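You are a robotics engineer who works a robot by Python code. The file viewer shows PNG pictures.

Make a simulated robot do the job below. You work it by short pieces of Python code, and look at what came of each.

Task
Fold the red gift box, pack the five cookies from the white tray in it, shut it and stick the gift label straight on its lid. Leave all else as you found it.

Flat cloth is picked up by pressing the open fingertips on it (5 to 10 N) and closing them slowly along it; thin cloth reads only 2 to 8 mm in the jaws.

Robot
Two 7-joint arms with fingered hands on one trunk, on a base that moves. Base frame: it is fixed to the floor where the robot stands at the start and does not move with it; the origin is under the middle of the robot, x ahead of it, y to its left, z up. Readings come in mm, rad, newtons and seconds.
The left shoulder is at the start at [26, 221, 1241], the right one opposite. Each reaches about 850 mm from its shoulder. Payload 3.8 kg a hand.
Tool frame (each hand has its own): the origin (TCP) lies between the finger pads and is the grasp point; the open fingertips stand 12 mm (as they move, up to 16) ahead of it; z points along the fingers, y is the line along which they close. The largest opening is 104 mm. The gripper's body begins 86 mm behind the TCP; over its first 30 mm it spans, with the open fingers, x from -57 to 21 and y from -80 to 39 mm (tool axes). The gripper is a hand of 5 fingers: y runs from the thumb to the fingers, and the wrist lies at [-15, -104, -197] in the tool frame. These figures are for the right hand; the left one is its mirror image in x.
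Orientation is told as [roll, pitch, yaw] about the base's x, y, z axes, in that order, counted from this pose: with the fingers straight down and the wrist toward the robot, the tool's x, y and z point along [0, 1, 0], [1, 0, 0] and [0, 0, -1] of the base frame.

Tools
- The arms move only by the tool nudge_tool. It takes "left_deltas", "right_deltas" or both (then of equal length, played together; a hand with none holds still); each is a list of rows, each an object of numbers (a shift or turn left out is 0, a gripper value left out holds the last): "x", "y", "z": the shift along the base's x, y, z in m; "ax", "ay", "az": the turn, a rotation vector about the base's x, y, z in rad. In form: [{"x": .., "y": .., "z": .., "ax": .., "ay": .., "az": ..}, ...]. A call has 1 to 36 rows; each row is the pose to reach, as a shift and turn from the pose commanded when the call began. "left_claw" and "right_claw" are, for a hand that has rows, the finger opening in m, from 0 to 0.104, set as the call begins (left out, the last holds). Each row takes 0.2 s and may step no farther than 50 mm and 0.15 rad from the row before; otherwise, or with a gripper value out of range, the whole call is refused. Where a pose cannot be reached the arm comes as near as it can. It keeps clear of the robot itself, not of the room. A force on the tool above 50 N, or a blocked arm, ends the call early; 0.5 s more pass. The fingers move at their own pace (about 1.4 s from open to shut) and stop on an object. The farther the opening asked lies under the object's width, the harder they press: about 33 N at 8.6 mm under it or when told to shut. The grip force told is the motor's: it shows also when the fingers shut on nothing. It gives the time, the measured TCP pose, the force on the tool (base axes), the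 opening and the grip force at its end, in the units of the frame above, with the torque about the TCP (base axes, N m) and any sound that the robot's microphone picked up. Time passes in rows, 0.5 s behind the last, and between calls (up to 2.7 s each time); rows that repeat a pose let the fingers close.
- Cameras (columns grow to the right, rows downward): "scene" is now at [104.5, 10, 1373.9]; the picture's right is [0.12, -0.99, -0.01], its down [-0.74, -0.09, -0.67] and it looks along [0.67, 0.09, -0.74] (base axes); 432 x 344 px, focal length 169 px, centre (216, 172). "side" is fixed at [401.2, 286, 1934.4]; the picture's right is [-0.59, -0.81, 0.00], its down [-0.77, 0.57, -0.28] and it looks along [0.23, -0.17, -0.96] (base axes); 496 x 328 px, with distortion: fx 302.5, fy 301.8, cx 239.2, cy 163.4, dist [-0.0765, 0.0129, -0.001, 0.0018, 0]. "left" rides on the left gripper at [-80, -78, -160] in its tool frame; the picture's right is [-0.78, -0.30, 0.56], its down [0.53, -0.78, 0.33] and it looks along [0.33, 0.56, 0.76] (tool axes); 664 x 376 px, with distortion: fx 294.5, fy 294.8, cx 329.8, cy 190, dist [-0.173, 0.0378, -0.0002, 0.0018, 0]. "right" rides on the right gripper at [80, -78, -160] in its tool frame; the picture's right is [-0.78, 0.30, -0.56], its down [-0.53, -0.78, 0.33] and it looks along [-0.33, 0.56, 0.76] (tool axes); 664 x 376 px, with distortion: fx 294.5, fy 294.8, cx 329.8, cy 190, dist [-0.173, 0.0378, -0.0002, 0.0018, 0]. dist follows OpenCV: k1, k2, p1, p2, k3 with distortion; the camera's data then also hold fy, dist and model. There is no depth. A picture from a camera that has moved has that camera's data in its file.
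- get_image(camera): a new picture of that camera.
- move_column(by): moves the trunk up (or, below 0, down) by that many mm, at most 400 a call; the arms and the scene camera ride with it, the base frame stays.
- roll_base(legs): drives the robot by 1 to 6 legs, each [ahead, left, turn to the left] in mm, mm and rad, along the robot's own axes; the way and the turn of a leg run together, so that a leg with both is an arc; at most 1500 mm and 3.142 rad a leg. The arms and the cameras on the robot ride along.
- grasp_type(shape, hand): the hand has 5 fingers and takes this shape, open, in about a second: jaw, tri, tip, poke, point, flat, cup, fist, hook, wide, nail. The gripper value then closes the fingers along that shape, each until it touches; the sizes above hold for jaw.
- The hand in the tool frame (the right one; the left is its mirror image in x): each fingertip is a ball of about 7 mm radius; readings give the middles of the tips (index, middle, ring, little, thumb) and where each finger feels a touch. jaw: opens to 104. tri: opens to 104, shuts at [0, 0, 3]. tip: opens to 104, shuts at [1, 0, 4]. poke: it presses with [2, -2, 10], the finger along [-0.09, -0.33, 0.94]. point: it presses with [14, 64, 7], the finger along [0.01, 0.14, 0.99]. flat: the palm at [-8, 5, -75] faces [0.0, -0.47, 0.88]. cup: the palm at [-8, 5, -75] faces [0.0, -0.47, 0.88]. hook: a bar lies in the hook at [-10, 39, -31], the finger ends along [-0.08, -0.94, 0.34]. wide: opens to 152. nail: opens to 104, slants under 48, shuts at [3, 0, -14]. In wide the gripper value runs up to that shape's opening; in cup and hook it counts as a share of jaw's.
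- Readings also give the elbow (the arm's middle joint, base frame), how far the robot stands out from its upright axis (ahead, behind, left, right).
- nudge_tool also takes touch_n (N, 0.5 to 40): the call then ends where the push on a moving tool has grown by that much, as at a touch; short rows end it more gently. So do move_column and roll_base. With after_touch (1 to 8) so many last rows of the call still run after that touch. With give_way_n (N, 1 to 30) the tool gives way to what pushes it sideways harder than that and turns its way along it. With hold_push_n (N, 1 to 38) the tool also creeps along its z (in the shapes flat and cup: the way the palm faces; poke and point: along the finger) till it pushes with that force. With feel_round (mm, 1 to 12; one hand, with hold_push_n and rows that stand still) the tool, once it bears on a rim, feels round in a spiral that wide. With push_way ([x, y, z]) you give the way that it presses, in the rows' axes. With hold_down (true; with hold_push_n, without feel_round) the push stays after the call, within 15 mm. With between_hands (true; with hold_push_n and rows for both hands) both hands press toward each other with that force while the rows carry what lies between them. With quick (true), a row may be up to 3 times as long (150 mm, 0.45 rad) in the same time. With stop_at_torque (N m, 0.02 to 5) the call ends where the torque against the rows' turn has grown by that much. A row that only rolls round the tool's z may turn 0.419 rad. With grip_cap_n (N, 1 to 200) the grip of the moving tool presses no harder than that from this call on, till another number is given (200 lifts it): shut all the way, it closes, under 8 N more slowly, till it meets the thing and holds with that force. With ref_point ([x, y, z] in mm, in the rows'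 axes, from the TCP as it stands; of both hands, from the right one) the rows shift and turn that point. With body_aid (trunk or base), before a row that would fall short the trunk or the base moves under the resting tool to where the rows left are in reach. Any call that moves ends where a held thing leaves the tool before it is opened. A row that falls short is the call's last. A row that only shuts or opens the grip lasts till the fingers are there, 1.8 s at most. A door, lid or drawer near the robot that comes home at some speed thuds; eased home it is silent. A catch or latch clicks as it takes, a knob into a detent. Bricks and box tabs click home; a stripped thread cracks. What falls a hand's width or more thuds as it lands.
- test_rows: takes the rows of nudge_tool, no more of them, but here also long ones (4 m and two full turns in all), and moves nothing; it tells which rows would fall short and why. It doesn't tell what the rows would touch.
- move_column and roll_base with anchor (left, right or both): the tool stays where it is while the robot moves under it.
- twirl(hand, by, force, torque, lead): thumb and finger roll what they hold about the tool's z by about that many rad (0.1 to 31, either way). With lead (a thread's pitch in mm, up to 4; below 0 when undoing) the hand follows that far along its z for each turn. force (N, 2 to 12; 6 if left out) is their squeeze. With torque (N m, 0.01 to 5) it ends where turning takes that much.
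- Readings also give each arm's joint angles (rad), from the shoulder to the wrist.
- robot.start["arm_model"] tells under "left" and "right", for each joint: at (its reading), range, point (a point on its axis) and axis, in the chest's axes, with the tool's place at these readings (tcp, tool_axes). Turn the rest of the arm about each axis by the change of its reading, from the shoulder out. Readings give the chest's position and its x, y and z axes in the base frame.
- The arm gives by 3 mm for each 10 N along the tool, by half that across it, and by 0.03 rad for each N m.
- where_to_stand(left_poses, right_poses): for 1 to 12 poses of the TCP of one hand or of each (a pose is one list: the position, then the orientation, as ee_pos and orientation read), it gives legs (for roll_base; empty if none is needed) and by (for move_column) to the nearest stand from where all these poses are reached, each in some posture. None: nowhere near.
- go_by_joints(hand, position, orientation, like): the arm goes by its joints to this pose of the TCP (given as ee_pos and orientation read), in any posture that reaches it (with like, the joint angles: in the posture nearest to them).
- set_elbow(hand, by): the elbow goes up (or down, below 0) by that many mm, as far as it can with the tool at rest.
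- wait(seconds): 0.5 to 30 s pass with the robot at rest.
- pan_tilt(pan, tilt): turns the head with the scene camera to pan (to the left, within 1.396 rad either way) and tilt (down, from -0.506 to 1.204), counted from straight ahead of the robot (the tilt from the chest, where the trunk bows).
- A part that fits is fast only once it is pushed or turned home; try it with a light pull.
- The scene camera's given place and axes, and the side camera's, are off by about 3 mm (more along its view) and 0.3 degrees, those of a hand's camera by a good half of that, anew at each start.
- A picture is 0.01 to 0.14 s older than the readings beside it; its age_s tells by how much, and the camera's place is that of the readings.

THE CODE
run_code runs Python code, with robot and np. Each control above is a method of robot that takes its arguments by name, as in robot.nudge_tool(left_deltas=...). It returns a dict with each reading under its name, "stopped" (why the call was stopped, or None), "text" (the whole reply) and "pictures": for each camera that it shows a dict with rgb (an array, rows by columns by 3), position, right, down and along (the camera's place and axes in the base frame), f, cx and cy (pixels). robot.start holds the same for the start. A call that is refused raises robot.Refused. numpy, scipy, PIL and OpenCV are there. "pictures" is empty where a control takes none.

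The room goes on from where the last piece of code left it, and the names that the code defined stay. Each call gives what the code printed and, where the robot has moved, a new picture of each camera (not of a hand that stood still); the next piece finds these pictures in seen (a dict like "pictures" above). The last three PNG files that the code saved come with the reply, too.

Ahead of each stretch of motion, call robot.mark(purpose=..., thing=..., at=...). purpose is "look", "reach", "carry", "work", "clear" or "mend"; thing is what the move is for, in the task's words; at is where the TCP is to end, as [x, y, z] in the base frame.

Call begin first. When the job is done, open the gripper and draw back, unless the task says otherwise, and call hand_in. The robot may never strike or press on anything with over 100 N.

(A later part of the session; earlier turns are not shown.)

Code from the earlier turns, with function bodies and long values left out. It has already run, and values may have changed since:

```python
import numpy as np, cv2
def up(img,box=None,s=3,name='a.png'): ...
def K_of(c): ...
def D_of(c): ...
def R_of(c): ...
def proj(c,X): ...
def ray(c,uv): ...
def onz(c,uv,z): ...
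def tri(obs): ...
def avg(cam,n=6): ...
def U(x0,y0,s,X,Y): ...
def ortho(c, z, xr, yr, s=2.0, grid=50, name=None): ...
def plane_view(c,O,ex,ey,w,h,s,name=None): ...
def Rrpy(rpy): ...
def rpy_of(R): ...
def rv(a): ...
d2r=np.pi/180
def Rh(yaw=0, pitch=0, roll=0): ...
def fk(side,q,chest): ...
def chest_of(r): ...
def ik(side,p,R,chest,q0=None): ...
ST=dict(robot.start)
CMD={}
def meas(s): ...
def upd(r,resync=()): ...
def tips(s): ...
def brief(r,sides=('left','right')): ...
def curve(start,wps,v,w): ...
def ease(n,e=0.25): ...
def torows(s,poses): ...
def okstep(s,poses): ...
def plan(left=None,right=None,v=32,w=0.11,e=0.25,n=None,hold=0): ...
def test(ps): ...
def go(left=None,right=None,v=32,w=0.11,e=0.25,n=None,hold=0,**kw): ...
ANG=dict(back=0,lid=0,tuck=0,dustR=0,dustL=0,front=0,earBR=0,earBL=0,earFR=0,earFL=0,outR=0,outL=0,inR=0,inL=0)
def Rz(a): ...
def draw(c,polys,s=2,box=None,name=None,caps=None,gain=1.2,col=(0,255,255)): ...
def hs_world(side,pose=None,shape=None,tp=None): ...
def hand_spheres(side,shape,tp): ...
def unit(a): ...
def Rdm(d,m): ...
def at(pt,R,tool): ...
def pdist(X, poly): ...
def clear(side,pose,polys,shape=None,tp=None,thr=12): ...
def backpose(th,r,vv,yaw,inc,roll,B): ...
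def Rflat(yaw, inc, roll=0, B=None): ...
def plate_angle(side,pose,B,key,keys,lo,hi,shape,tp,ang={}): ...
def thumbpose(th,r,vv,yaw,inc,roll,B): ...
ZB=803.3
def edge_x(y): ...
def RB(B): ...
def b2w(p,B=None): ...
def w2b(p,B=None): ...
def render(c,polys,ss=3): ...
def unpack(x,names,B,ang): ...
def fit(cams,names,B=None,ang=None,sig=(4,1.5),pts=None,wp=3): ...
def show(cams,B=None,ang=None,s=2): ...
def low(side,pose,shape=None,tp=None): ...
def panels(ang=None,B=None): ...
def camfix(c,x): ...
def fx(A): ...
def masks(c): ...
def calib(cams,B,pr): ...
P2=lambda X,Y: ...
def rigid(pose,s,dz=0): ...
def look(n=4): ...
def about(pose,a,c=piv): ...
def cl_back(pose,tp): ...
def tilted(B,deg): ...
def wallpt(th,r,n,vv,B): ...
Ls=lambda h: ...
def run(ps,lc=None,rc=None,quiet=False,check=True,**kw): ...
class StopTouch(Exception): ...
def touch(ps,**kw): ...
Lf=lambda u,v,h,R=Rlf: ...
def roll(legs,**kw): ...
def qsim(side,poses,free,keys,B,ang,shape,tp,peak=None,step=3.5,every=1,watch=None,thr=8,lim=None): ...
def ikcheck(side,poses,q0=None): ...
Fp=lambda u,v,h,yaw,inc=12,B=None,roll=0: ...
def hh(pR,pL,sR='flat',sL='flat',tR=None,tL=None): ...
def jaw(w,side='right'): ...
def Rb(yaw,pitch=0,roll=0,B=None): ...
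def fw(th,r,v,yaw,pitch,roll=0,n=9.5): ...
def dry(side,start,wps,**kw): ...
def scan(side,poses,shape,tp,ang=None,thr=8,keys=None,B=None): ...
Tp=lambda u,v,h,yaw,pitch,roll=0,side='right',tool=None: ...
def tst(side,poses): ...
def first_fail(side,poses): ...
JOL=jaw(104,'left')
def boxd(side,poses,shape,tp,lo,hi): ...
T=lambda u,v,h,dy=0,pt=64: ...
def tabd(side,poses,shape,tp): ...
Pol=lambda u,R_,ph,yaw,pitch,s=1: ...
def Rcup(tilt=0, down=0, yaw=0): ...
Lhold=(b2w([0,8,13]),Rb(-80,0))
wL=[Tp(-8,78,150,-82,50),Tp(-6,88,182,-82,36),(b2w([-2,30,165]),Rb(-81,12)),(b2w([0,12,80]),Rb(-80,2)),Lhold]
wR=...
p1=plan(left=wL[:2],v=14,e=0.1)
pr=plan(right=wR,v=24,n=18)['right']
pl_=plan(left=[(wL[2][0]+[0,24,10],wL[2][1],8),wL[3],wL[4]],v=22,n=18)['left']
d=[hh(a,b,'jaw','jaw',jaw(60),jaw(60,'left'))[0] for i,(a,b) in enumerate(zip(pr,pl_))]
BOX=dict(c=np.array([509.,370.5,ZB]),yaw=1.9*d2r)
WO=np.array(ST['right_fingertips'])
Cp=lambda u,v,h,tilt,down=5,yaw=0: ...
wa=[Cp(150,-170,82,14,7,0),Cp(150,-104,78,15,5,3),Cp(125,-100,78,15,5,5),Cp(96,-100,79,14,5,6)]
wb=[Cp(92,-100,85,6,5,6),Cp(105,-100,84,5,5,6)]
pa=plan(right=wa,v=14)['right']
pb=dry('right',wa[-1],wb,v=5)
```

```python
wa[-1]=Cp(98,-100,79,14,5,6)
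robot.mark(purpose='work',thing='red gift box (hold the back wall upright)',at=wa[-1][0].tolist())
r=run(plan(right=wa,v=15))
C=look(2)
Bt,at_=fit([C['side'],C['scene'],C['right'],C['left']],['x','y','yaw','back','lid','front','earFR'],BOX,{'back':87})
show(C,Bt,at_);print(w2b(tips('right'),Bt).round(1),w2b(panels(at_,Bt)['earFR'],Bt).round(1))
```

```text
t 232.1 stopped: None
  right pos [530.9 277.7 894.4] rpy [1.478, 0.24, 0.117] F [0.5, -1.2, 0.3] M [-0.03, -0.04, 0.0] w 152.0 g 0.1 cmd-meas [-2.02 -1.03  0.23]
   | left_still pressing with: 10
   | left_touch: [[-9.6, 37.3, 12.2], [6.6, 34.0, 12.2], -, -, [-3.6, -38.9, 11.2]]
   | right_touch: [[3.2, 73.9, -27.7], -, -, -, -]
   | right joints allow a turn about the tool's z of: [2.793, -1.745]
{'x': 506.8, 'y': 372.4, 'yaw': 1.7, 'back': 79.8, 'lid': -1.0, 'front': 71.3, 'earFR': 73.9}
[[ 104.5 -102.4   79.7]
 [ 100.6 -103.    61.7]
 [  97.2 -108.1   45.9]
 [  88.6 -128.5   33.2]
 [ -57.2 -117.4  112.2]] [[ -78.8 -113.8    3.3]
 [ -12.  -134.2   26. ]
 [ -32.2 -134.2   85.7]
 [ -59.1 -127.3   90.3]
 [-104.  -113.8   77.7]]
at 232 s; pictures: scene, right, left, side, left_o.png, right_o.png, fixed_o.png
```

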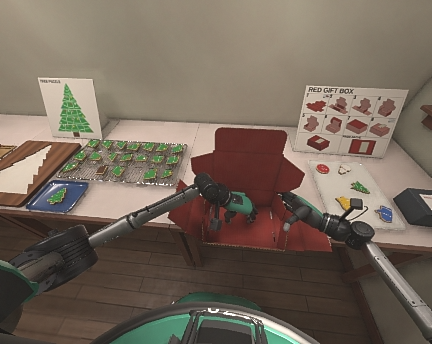

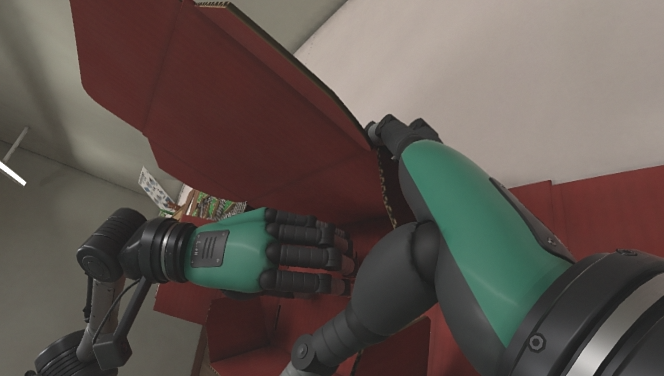

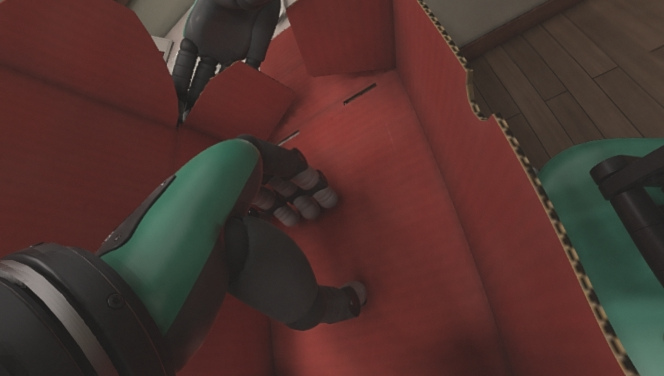

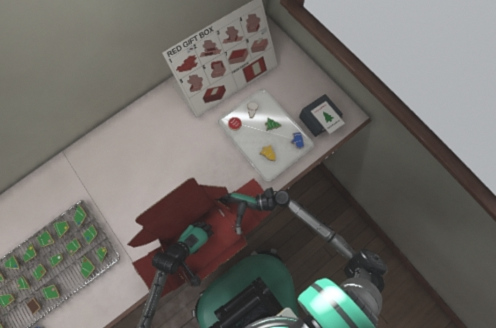

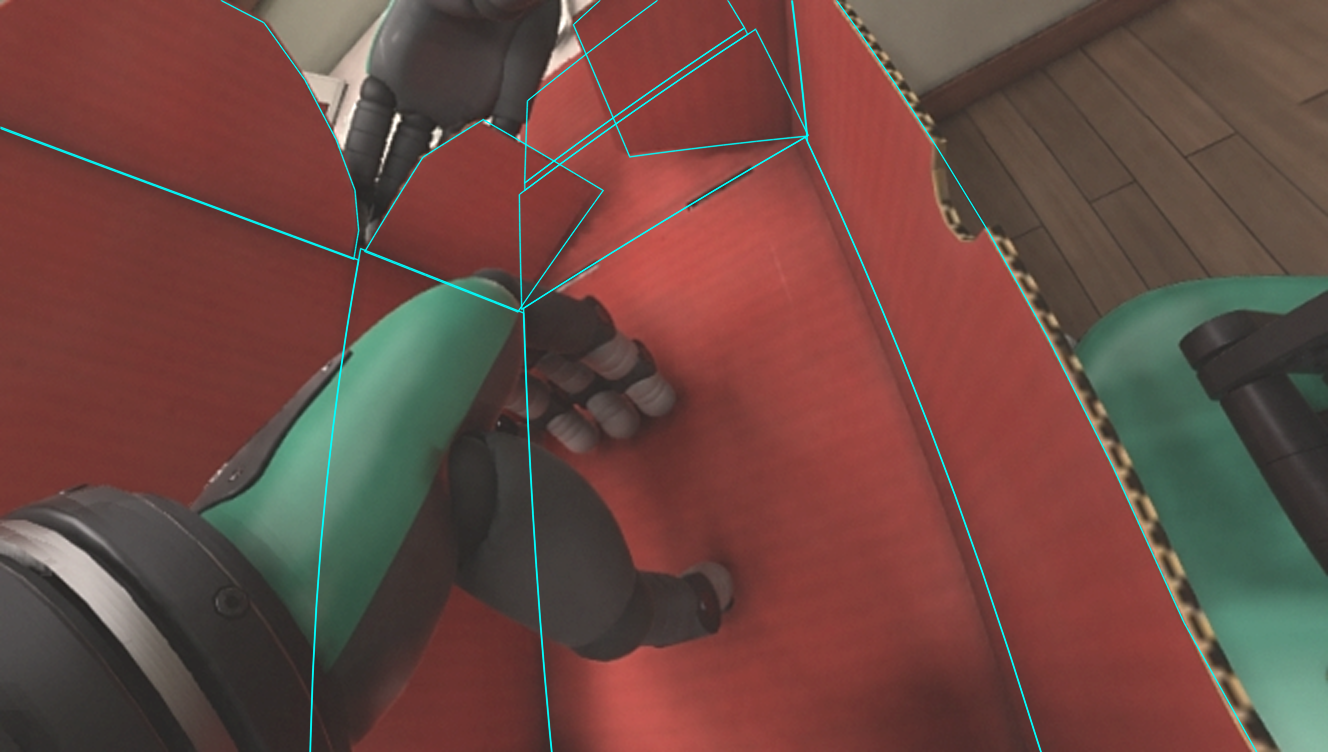

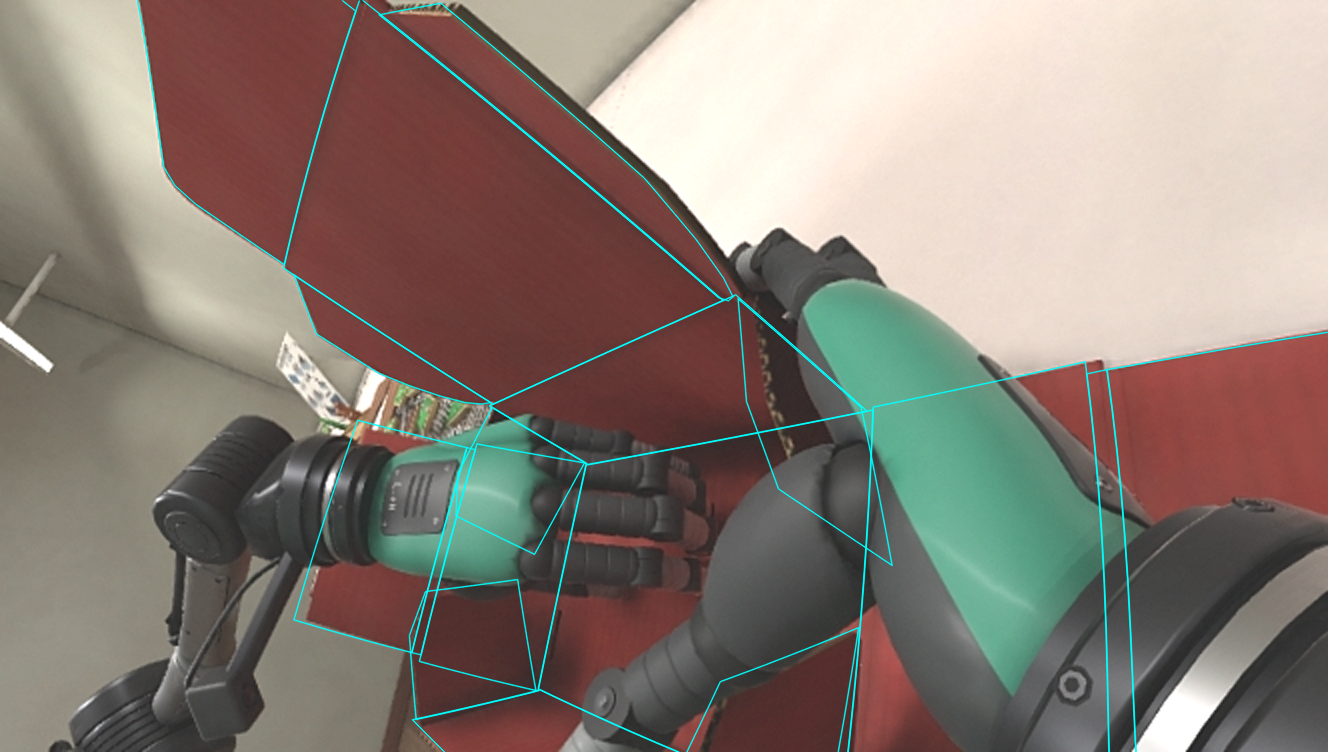

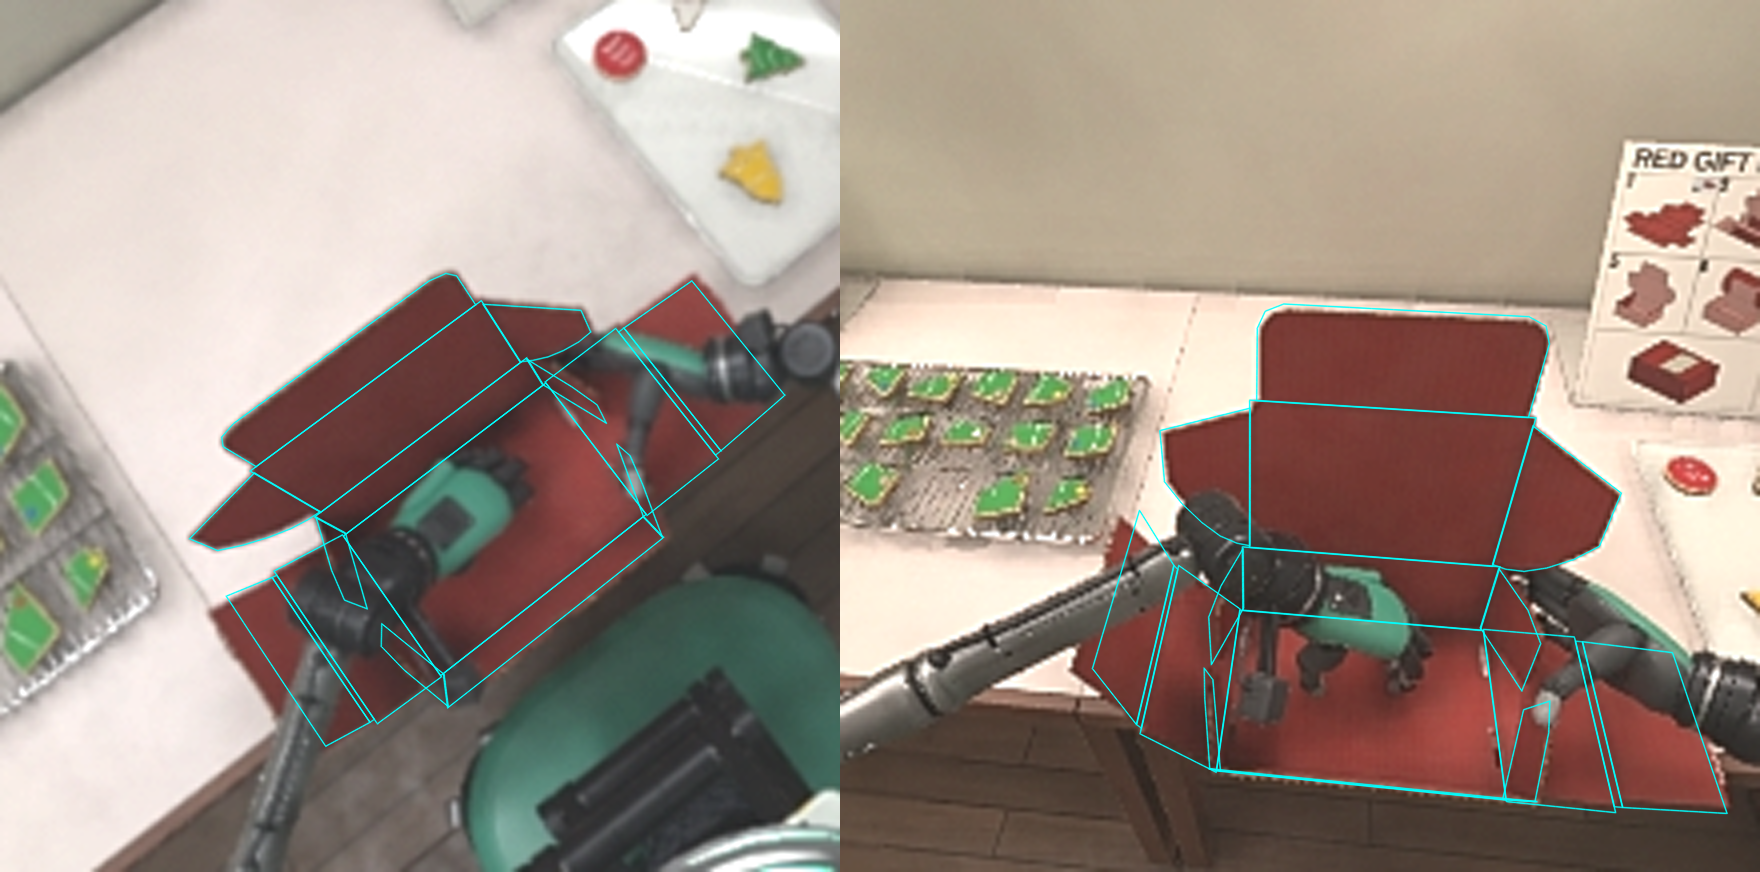

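```python
import inspect
C=look(4)
B1,A1=fit([C['side'],C['scene']],['x','y','yaw','back','front','outL','inL'],B={'c':np.array([507.,372,803.3]),'yaw':1.7*d2r},ang={'back':80,'outL':44})
show(C,B1,A1)
print(ST['text'][:2500])
```

```text
{'x': 508.3, 'y': 371.4, 'yaw': 1.6, 'back': 80.7, 'front': 71.1, 'outL': 33.0, 'inL': 42.7}
clock: 232.1
left_ee_pos: [510.0, 376.7, 814.3]
left_orientation: [0.005, -0.005, -1.36]
left_ft_force: [0.3, 0.2, 10.2]
left_still pressing with: 10
left_moment: [0.1, 0.05, 0.01]
left_grip_width: 54.8
left_grasp_force: 0.6
left_shape: jaw
left_fingertips: [[-6.0, 35.4, 4.2], [11.0, 34.4, 4.4], [26.7, 37.3, 0.6], [41.9, 39.1, -11.2], [0.4, -33.1, 1.5]]
left_touch: [[-9.6, 37.3, 12.2], [6.6, 34.0, 12.2], -, -, [-3.6, -38.9, 11.2]]
left_joint angles: [0.56, 0.457, -0.988, 1.738, 0.949, -1.056, -0.487]
left_elbow: [292.1, 738.9, 1008.7]
right_ee_pos: [530.9, 277.7, 894.4]
right_orientation: [1.478, 0.24, 0.117]
right_ft_force: [0.5, -1.2, 0.3]
right_moment: [-0.03, -0.04, 0.0]
right_grip_width: 152.0
right_grasp_force: 0.1
right_shape: wide
right_fingertips: [[7.2, 82.7, -14.9], [-11.2, 83.2, -13.5], [-27.8, 83.2, -16.8], [-44.4, 76.2, -34.9], [0.1, -82.8, -15.2]]
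right_touch: [[3.2, 73.9, -27.7], -, -, -, -]
right_joint angles: [-0.14, 0.628, -0.143, 1.707, 2.011, -0.845, 0.11]
right_elbow: [138.8, 22.0, 999.4]
right joints allow a turn about the tool's z of: [2.793, -1.745]
trunk travel left (down, up): [-314.0, 143.0]
robot x, y, heading: [122.0, 411.1, 0.012]
stands out: [500.0, 337.0, 403.0, 461.0]
chest position: [110.0, 408.7, 1243.3]
chest axes: [[0.9984, 0.011, -0.0547], [-0.011, 0.9999, 0.0], [0.0547, 0.0006, 0.9985]]
head pan, tilt: [0.122, 0.78]
at 232 s; pictures: left_o.png, right_o.png, fixed_o.png
```

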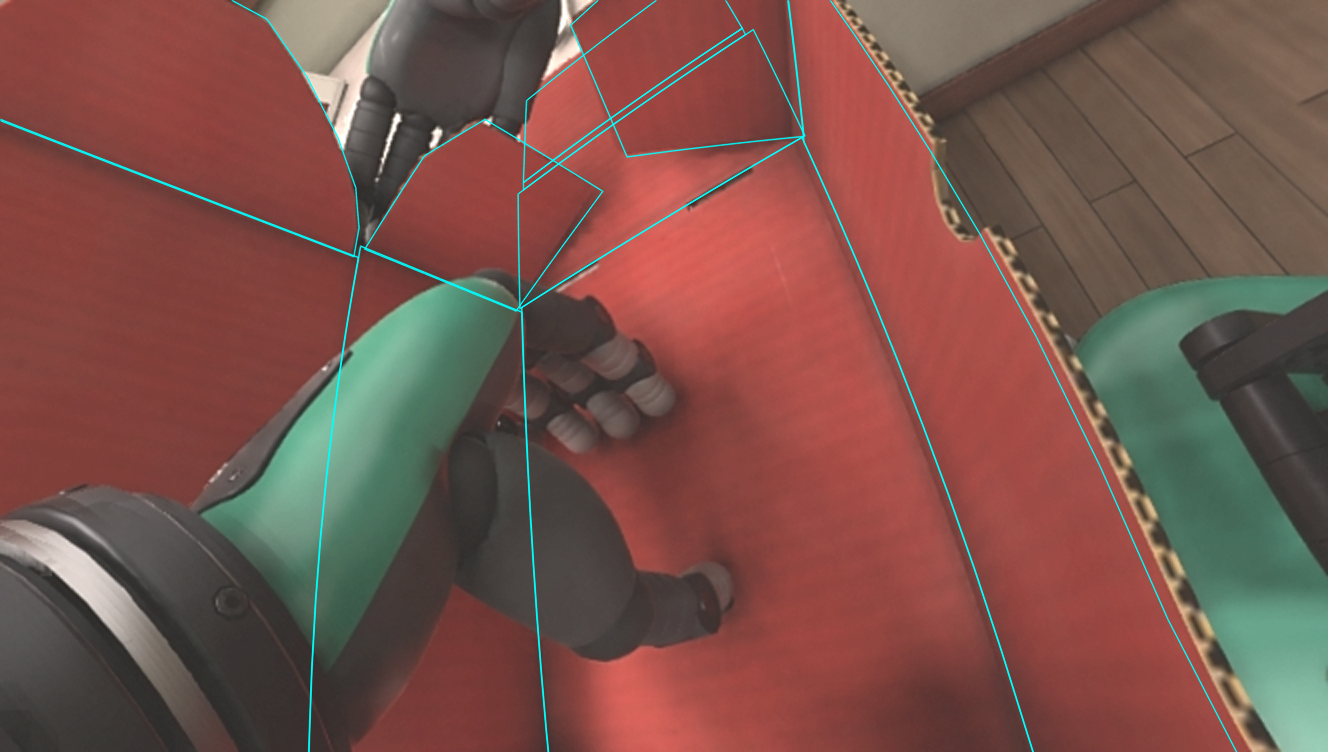

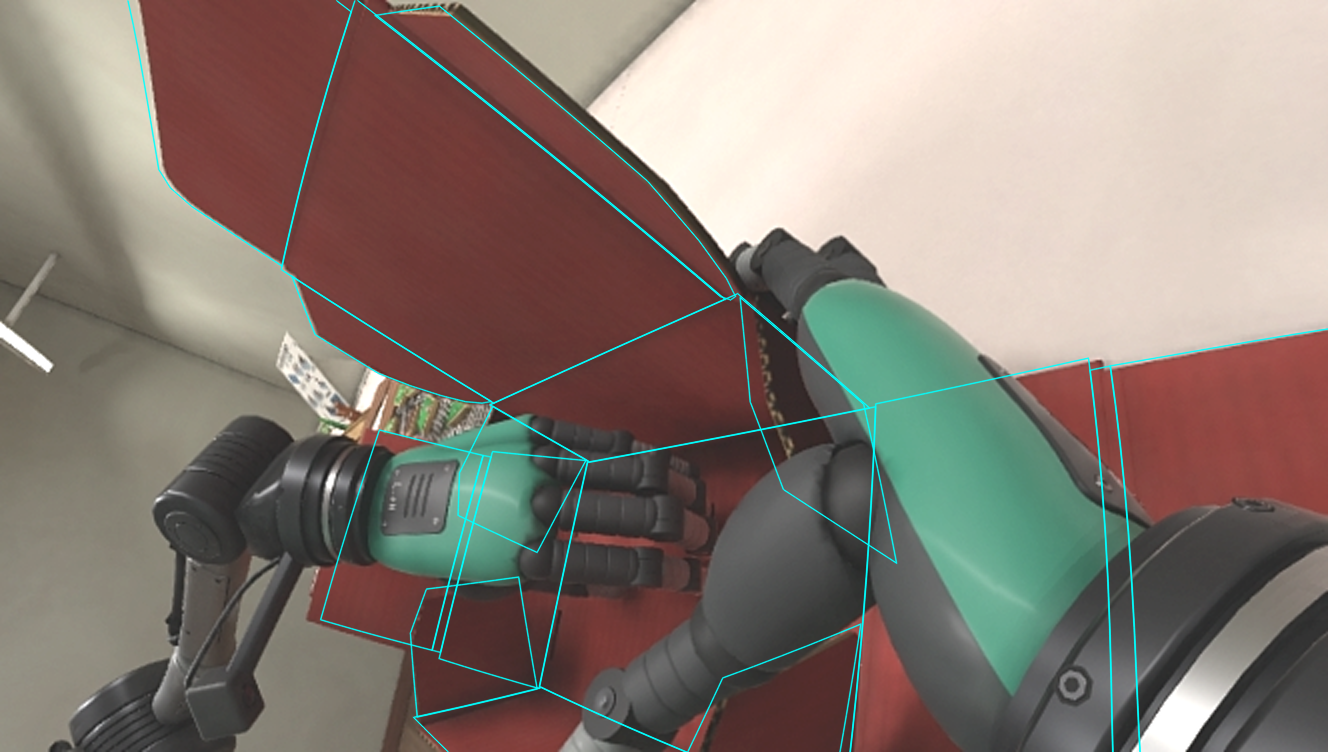

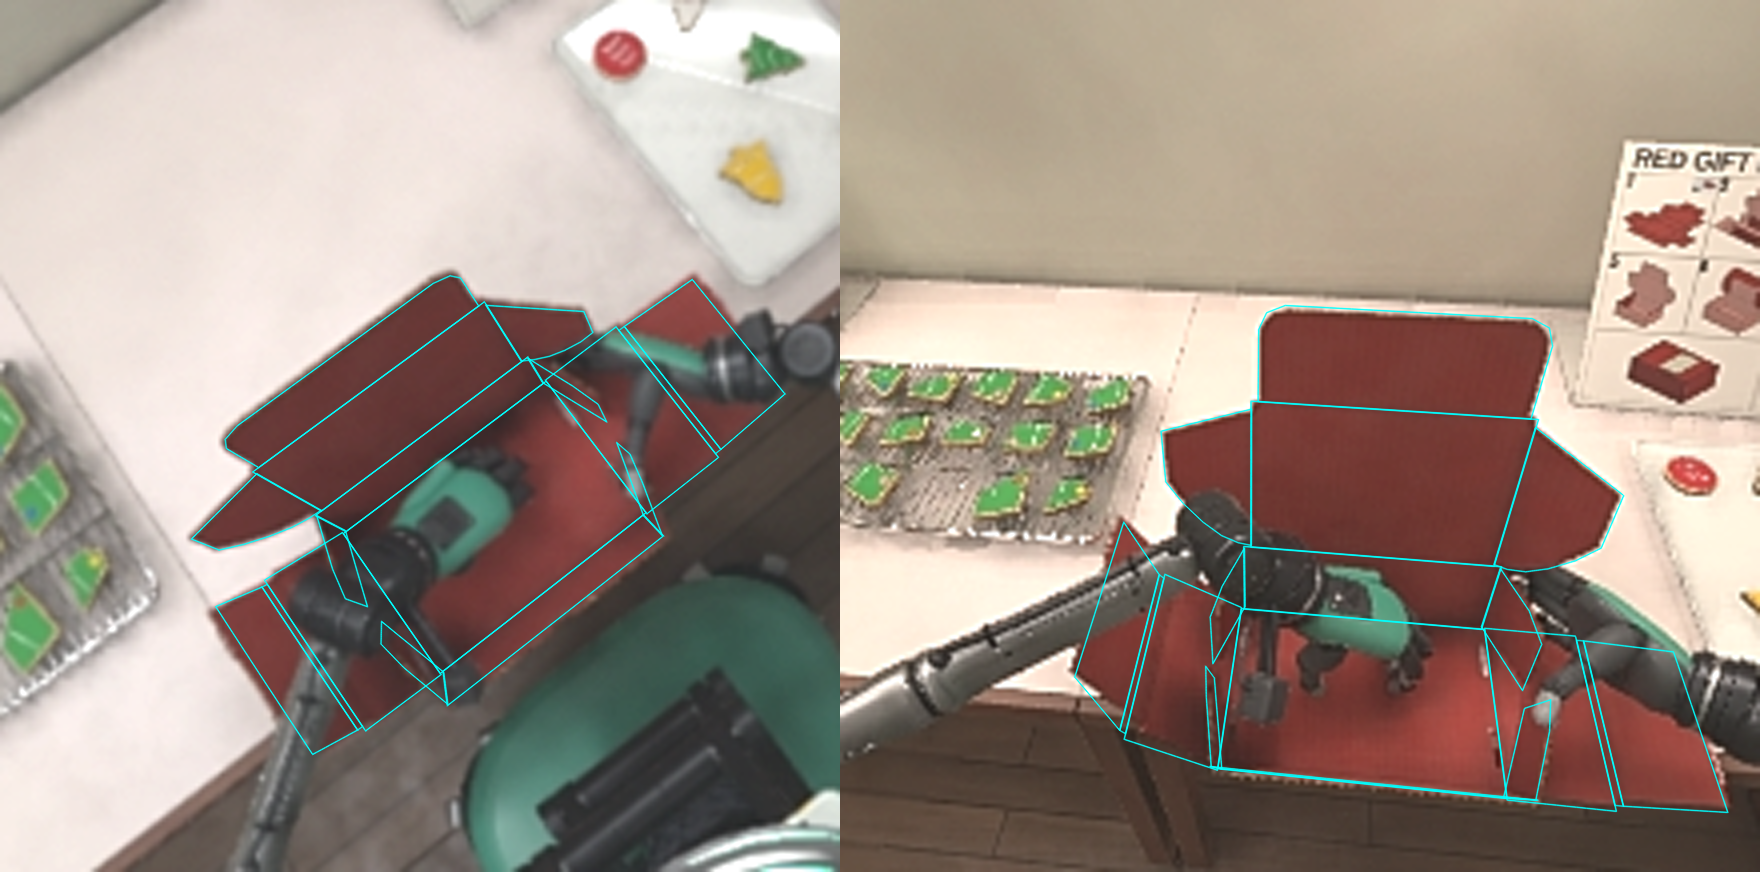

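```python
BOX['c']=np.array([508.0,371.5,803.3]);BOX['yaw']=1.7*d2r
ANG.update(outL=40,inL=32)
a=dict(back=80.7,front=71.1)
pl=panels(a)
print(np.round([w2b(p) for p in pl['earFR']],1))
print(np.round([w2b(p) for p in pl['earBR']],1))
print('tips',np.round([w2b(p) for p in tips('right')],1))
print('meas',meas('right'),CMD['right'])
for f in [71,76,80,85,90]:
    print(f,np.round([w2b(p) for p in panels(dict(front=f))['earFR']],1).tolist())
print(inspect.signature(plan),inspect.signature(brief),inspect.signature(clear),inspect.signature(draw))
up(C['right']['rgb'],(200,200,480,376),4,'a.png')
up(C['scene']['rgb'],(240,170,340,268),8,'b.png')
up(C['left']['rgb'],(240,0,440,140),6,'c.png')
```

```text
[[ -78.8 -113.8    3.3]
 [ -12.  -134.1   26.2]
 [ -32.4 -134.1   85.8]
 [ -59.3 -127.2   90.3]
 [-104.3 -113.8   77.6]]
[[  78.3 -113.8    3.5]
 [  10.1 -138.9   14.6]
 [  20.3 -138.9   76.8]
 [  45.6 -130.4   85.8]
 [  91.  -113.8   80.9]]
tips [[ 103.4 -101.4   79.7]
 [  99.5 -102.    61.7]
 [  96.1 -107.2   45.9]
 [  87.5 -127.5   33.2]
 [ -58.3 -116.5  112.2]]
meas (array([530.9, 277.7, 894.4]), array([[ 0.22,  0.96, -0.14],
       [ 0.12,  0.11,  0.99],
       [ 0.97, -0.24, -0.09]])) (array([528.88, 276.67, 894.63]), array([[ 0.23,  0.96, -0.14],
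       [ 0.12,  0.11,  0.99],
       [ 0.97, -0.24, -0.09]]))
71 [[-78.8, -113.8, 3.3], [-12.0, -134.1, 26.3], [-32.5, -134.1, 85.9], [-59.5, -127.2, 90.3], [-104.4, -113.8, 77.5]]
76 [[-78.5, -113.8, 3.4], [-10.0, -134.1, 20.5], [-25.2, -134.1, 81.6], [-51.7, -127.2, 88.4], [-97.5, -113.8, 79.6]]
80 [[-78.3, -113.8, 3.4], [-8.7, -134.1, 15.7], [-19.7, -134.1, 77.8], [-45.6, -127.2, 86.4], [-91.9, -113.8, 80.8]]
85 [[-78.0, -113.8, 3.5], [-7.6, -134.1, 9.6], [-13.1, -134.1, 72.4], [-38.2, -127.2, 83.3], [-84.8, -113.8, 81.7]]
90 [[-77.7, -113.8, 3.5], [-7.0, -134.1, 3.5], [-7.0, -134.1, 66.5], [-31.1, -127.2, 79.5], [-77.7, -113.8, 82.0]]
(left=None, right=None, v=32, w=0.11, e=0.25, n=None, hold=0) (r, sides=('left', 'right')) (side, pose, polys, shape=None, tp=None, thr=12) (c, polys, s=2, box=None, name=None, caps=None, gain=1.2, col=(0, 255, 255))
at 232 s; pictures: a.png, b.png, c.png
```

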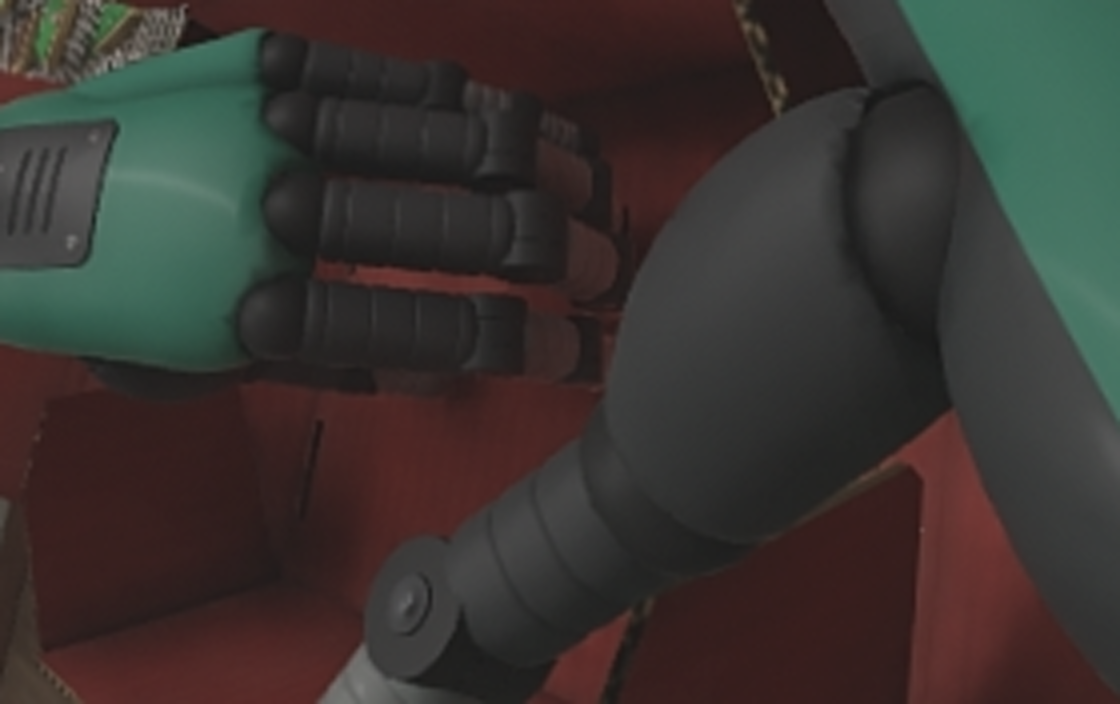

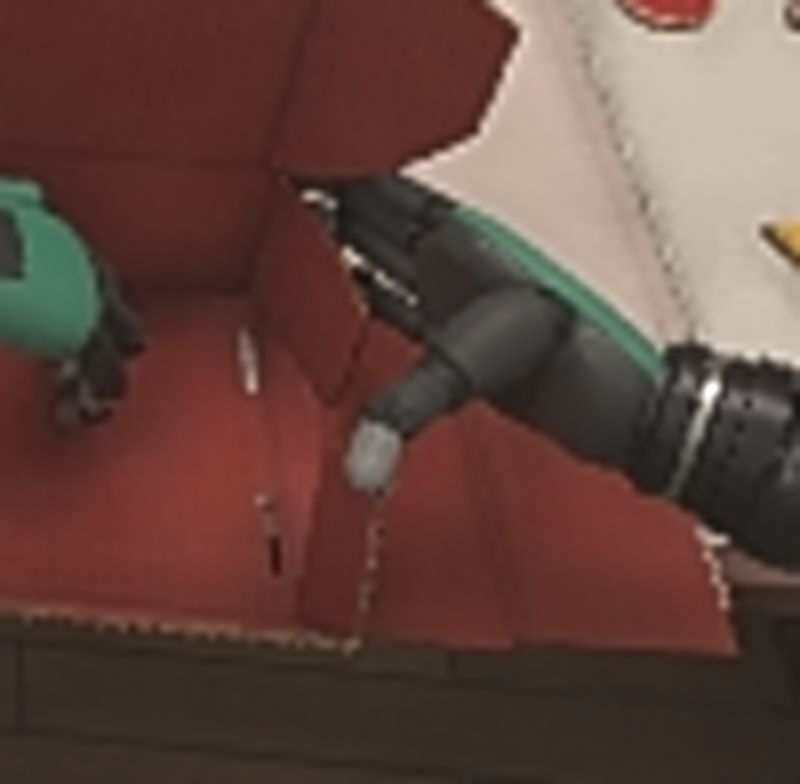

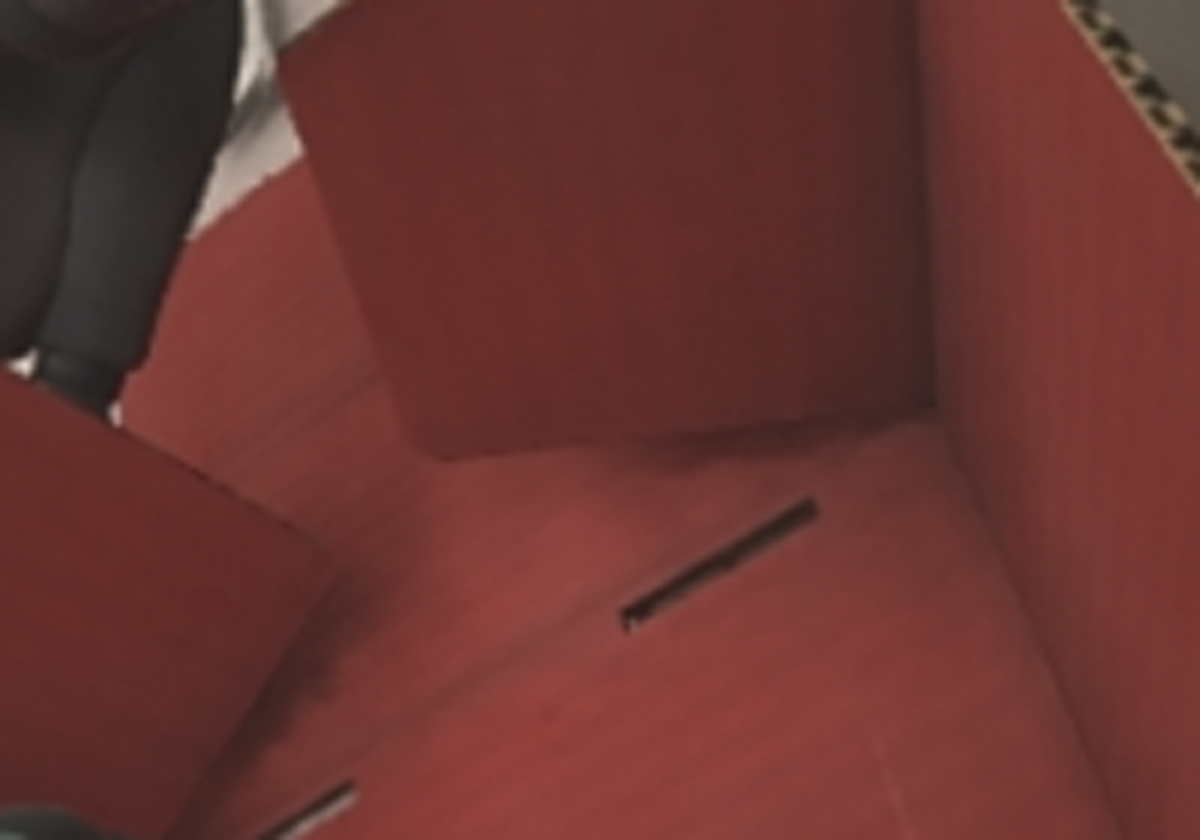

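```python
TPW=np.array(ST['right_fingertips'])
def mt(p,tp=None): 
    tp=TPW if tp is None else tp
    return np.round([w2b(p[0]+p[1]@t) for t in tp],1)
print(mt(CMD['right']));print(mt(meas('right')))
pl=panels(dict(back=80.7,front=71.1))
print('now',clear('right',meas('right'),pl,'wide',TPW,25))
for u,h,tl in [(92,79,8),(92,79,7),(92,79,6),(92,81,7),(90,80,6)]:
    p=Cp(u,-100,h,tl,5,6)
    print((u,h,tl),mt(p)[[0,2,4]].tolist(),clear('right',p,panels(dict(back=88,front=71.1)),'wide',TPW,10))
X,rr=hs_world('right',Cp(92,-100,79,7,5,6),'wide',TPW)
Xb=np.array([w2b(x) for x in X])
for i in range(len(X)):
    if Xb[i,0]<-20: print(i,np.round(Xb[i]),rr[i])
```

```text
[[ 101.3 -102.4   79.7]
 [  97.4 -103.    61.6]
 [  93.9 -108.1   45.9]
 [  85.2 -128.5   33.1]
 [ -60.3 -117.4  112.7]]
[[ 103.4 -101.4   79.7]
 [  99.5 -102.    61.7]
 [  96.1 -107.2   45.9]
 [  87.5 -127.5   33.2]
 [ -58.3 -116.5  112.2]]
now {'back': (-0.5, 7), 'earBR': (0.1, 38), 'lid': (1.8, 8), 'dustR': (2.0, 8), 'earFR': (14.5, 67)}
(92, 79, 8) [[93.9, -101.7, 79.8], [90.1, -107.1, 45.4], [-70.2, -117.9, 95.8]] {'back': (0.1, 38), 'earBR': (0.2, 38), 'lid': (3.1, 8), 'dustR': (3.7, 8), 'earFR': (-1.4, 67)}
(92, 79, 7) [[93.9, -101.7, 79.9], [90.7, -107.0, 45.4], [-70.4, -118.2, 93.0]] {'back': (0.4, 7), 'earBR': (0.7, 38), 'lid': (3.1, 8), 'dustR': (3.7, 8), 'earFR': (-3.3, 67)}
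(92, 79, 6) [[93.9, -101.7, 79.9], [91.2, -107.0, 45.3], [-70.6, -118.4, 90.1]] {'back': (0.4, 7), 'earBR': (0.8, 7), 'lid': (3.0, 8), 'dustR': (3.7, 8), 'earFR': (-6.0, 68)}
(92, 81, 7) [[93.9, -101.7, 81.9], [90.7, -107.0, 47.4], [-70.4, -118.2, 95.0]] {'back': (0.4, 7), 'earBR': (0.7, 38), 'lid': (2.8, 8), 'dustR': (3.1, 8), 'earFR': (-1.8, 67)}
(90, 80, 6) [[91.9, -101.7, 80.9], [89.2, -107.0, 46.3], [-72.6, -118.4, 91.1]] {'back': (-1.4, 7), 'earBR': (-0.7, 38), 'lid': (0.9, 8), 'dustR': (1.5, 8), 'earFR': (-4.5, 68)}
61 [ -21. -176.   98.] 17.333333333333336
62 [ -35. -163.   97.] 14.666666666666668
63 [ -48. -150.   96.] 12.0
64 [ -48. -150.   96.] 12.0
65 [ -53. -144.   96.] 11.100000000000001
66 [ -57. -138.   95.] 10.2
67 [ -61. -131.   94.] 9.3
68 [ -66. -125.   94.] 8.399999999999999
69 [ -70. -118.   93.] 7.5
70 [ -33. -234.   85.] 33.0
71 [ -47. -256.   89.] 36.0
72 [ -61. -279.   93.] 39.0
73 [ -74. -302.   96.] 42.0
74 [ -46. -262.  189.] 26.0
75 [ -38. -243.  122.] 10.0
76 [ -40. -249.  143.] 10.0
77 [ -43. -254.  164.] 10.0
78 [ -45. -260.  185.] 10.0
at 232 s; pictures: none, as the robot has not moved
```

```python
p=Cp(91,-100,79,7.3,5,6)
robot.mark(purpose='work',thing='red gift box',at=np.round(p[0]).tolist())
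r=run(plan(right=[Cp(91.5,-100,79,11,5,6),p],n=4,hold=1))
print(mt(meas('right'),np.array(ST['right_fingertips'])), ST['right_touch'],ST['right_moment'])
C=look(3)
B1,A1=fit([C['side'],C['scene']],['x','y','yaw','back','front'],ang={'back':87,'front':73})
show(C,B1,A1)
```

```text
t 233.7 stopped: None
  right pos [520.9 274.3 885.6] rpy [1.479, 0.134, 0.123] F [1.2, -0.5, 4.6] M [-0.19, 0.26, 0.09] w 151.7 g 0.0 cmd-meas [-1.25  2.14 -0.38]
   | left_still pressing with: 10
   | left_touch: [[-9.3, 37.0, 11.8], [7.0, 35.0, 12.2], -, -, [-3.7, -38.2, 10.6]]
   | right_touch: [[6.9, 71.6, -25.8], -, -, -, [-7.5, -61.8, -28.3]]
   | right joints allow a turn about the tool's z of: [2.967, -1.571]
[[  93.3 -103.3   77.4]
 [  92.1 -104.4   61.4]
 [  90.2 -109.3   46. ]
 [  83.  -131.3   31.2]
 [ -71.2 -119.5   96.6]] [[6.9, 71.6, -25.8], None, None, None, [-7.5, -61.8, -28.3]] [-0.19, 0.26, 0.09]
{'x': 508.6, 'y': 371.1, 'yaw': 1.8, 'back': 88.3, 'front': 70.9}
at 234 s; pictures: scene, right, side, left_o.png, right_o.png, fixed_o.png
```

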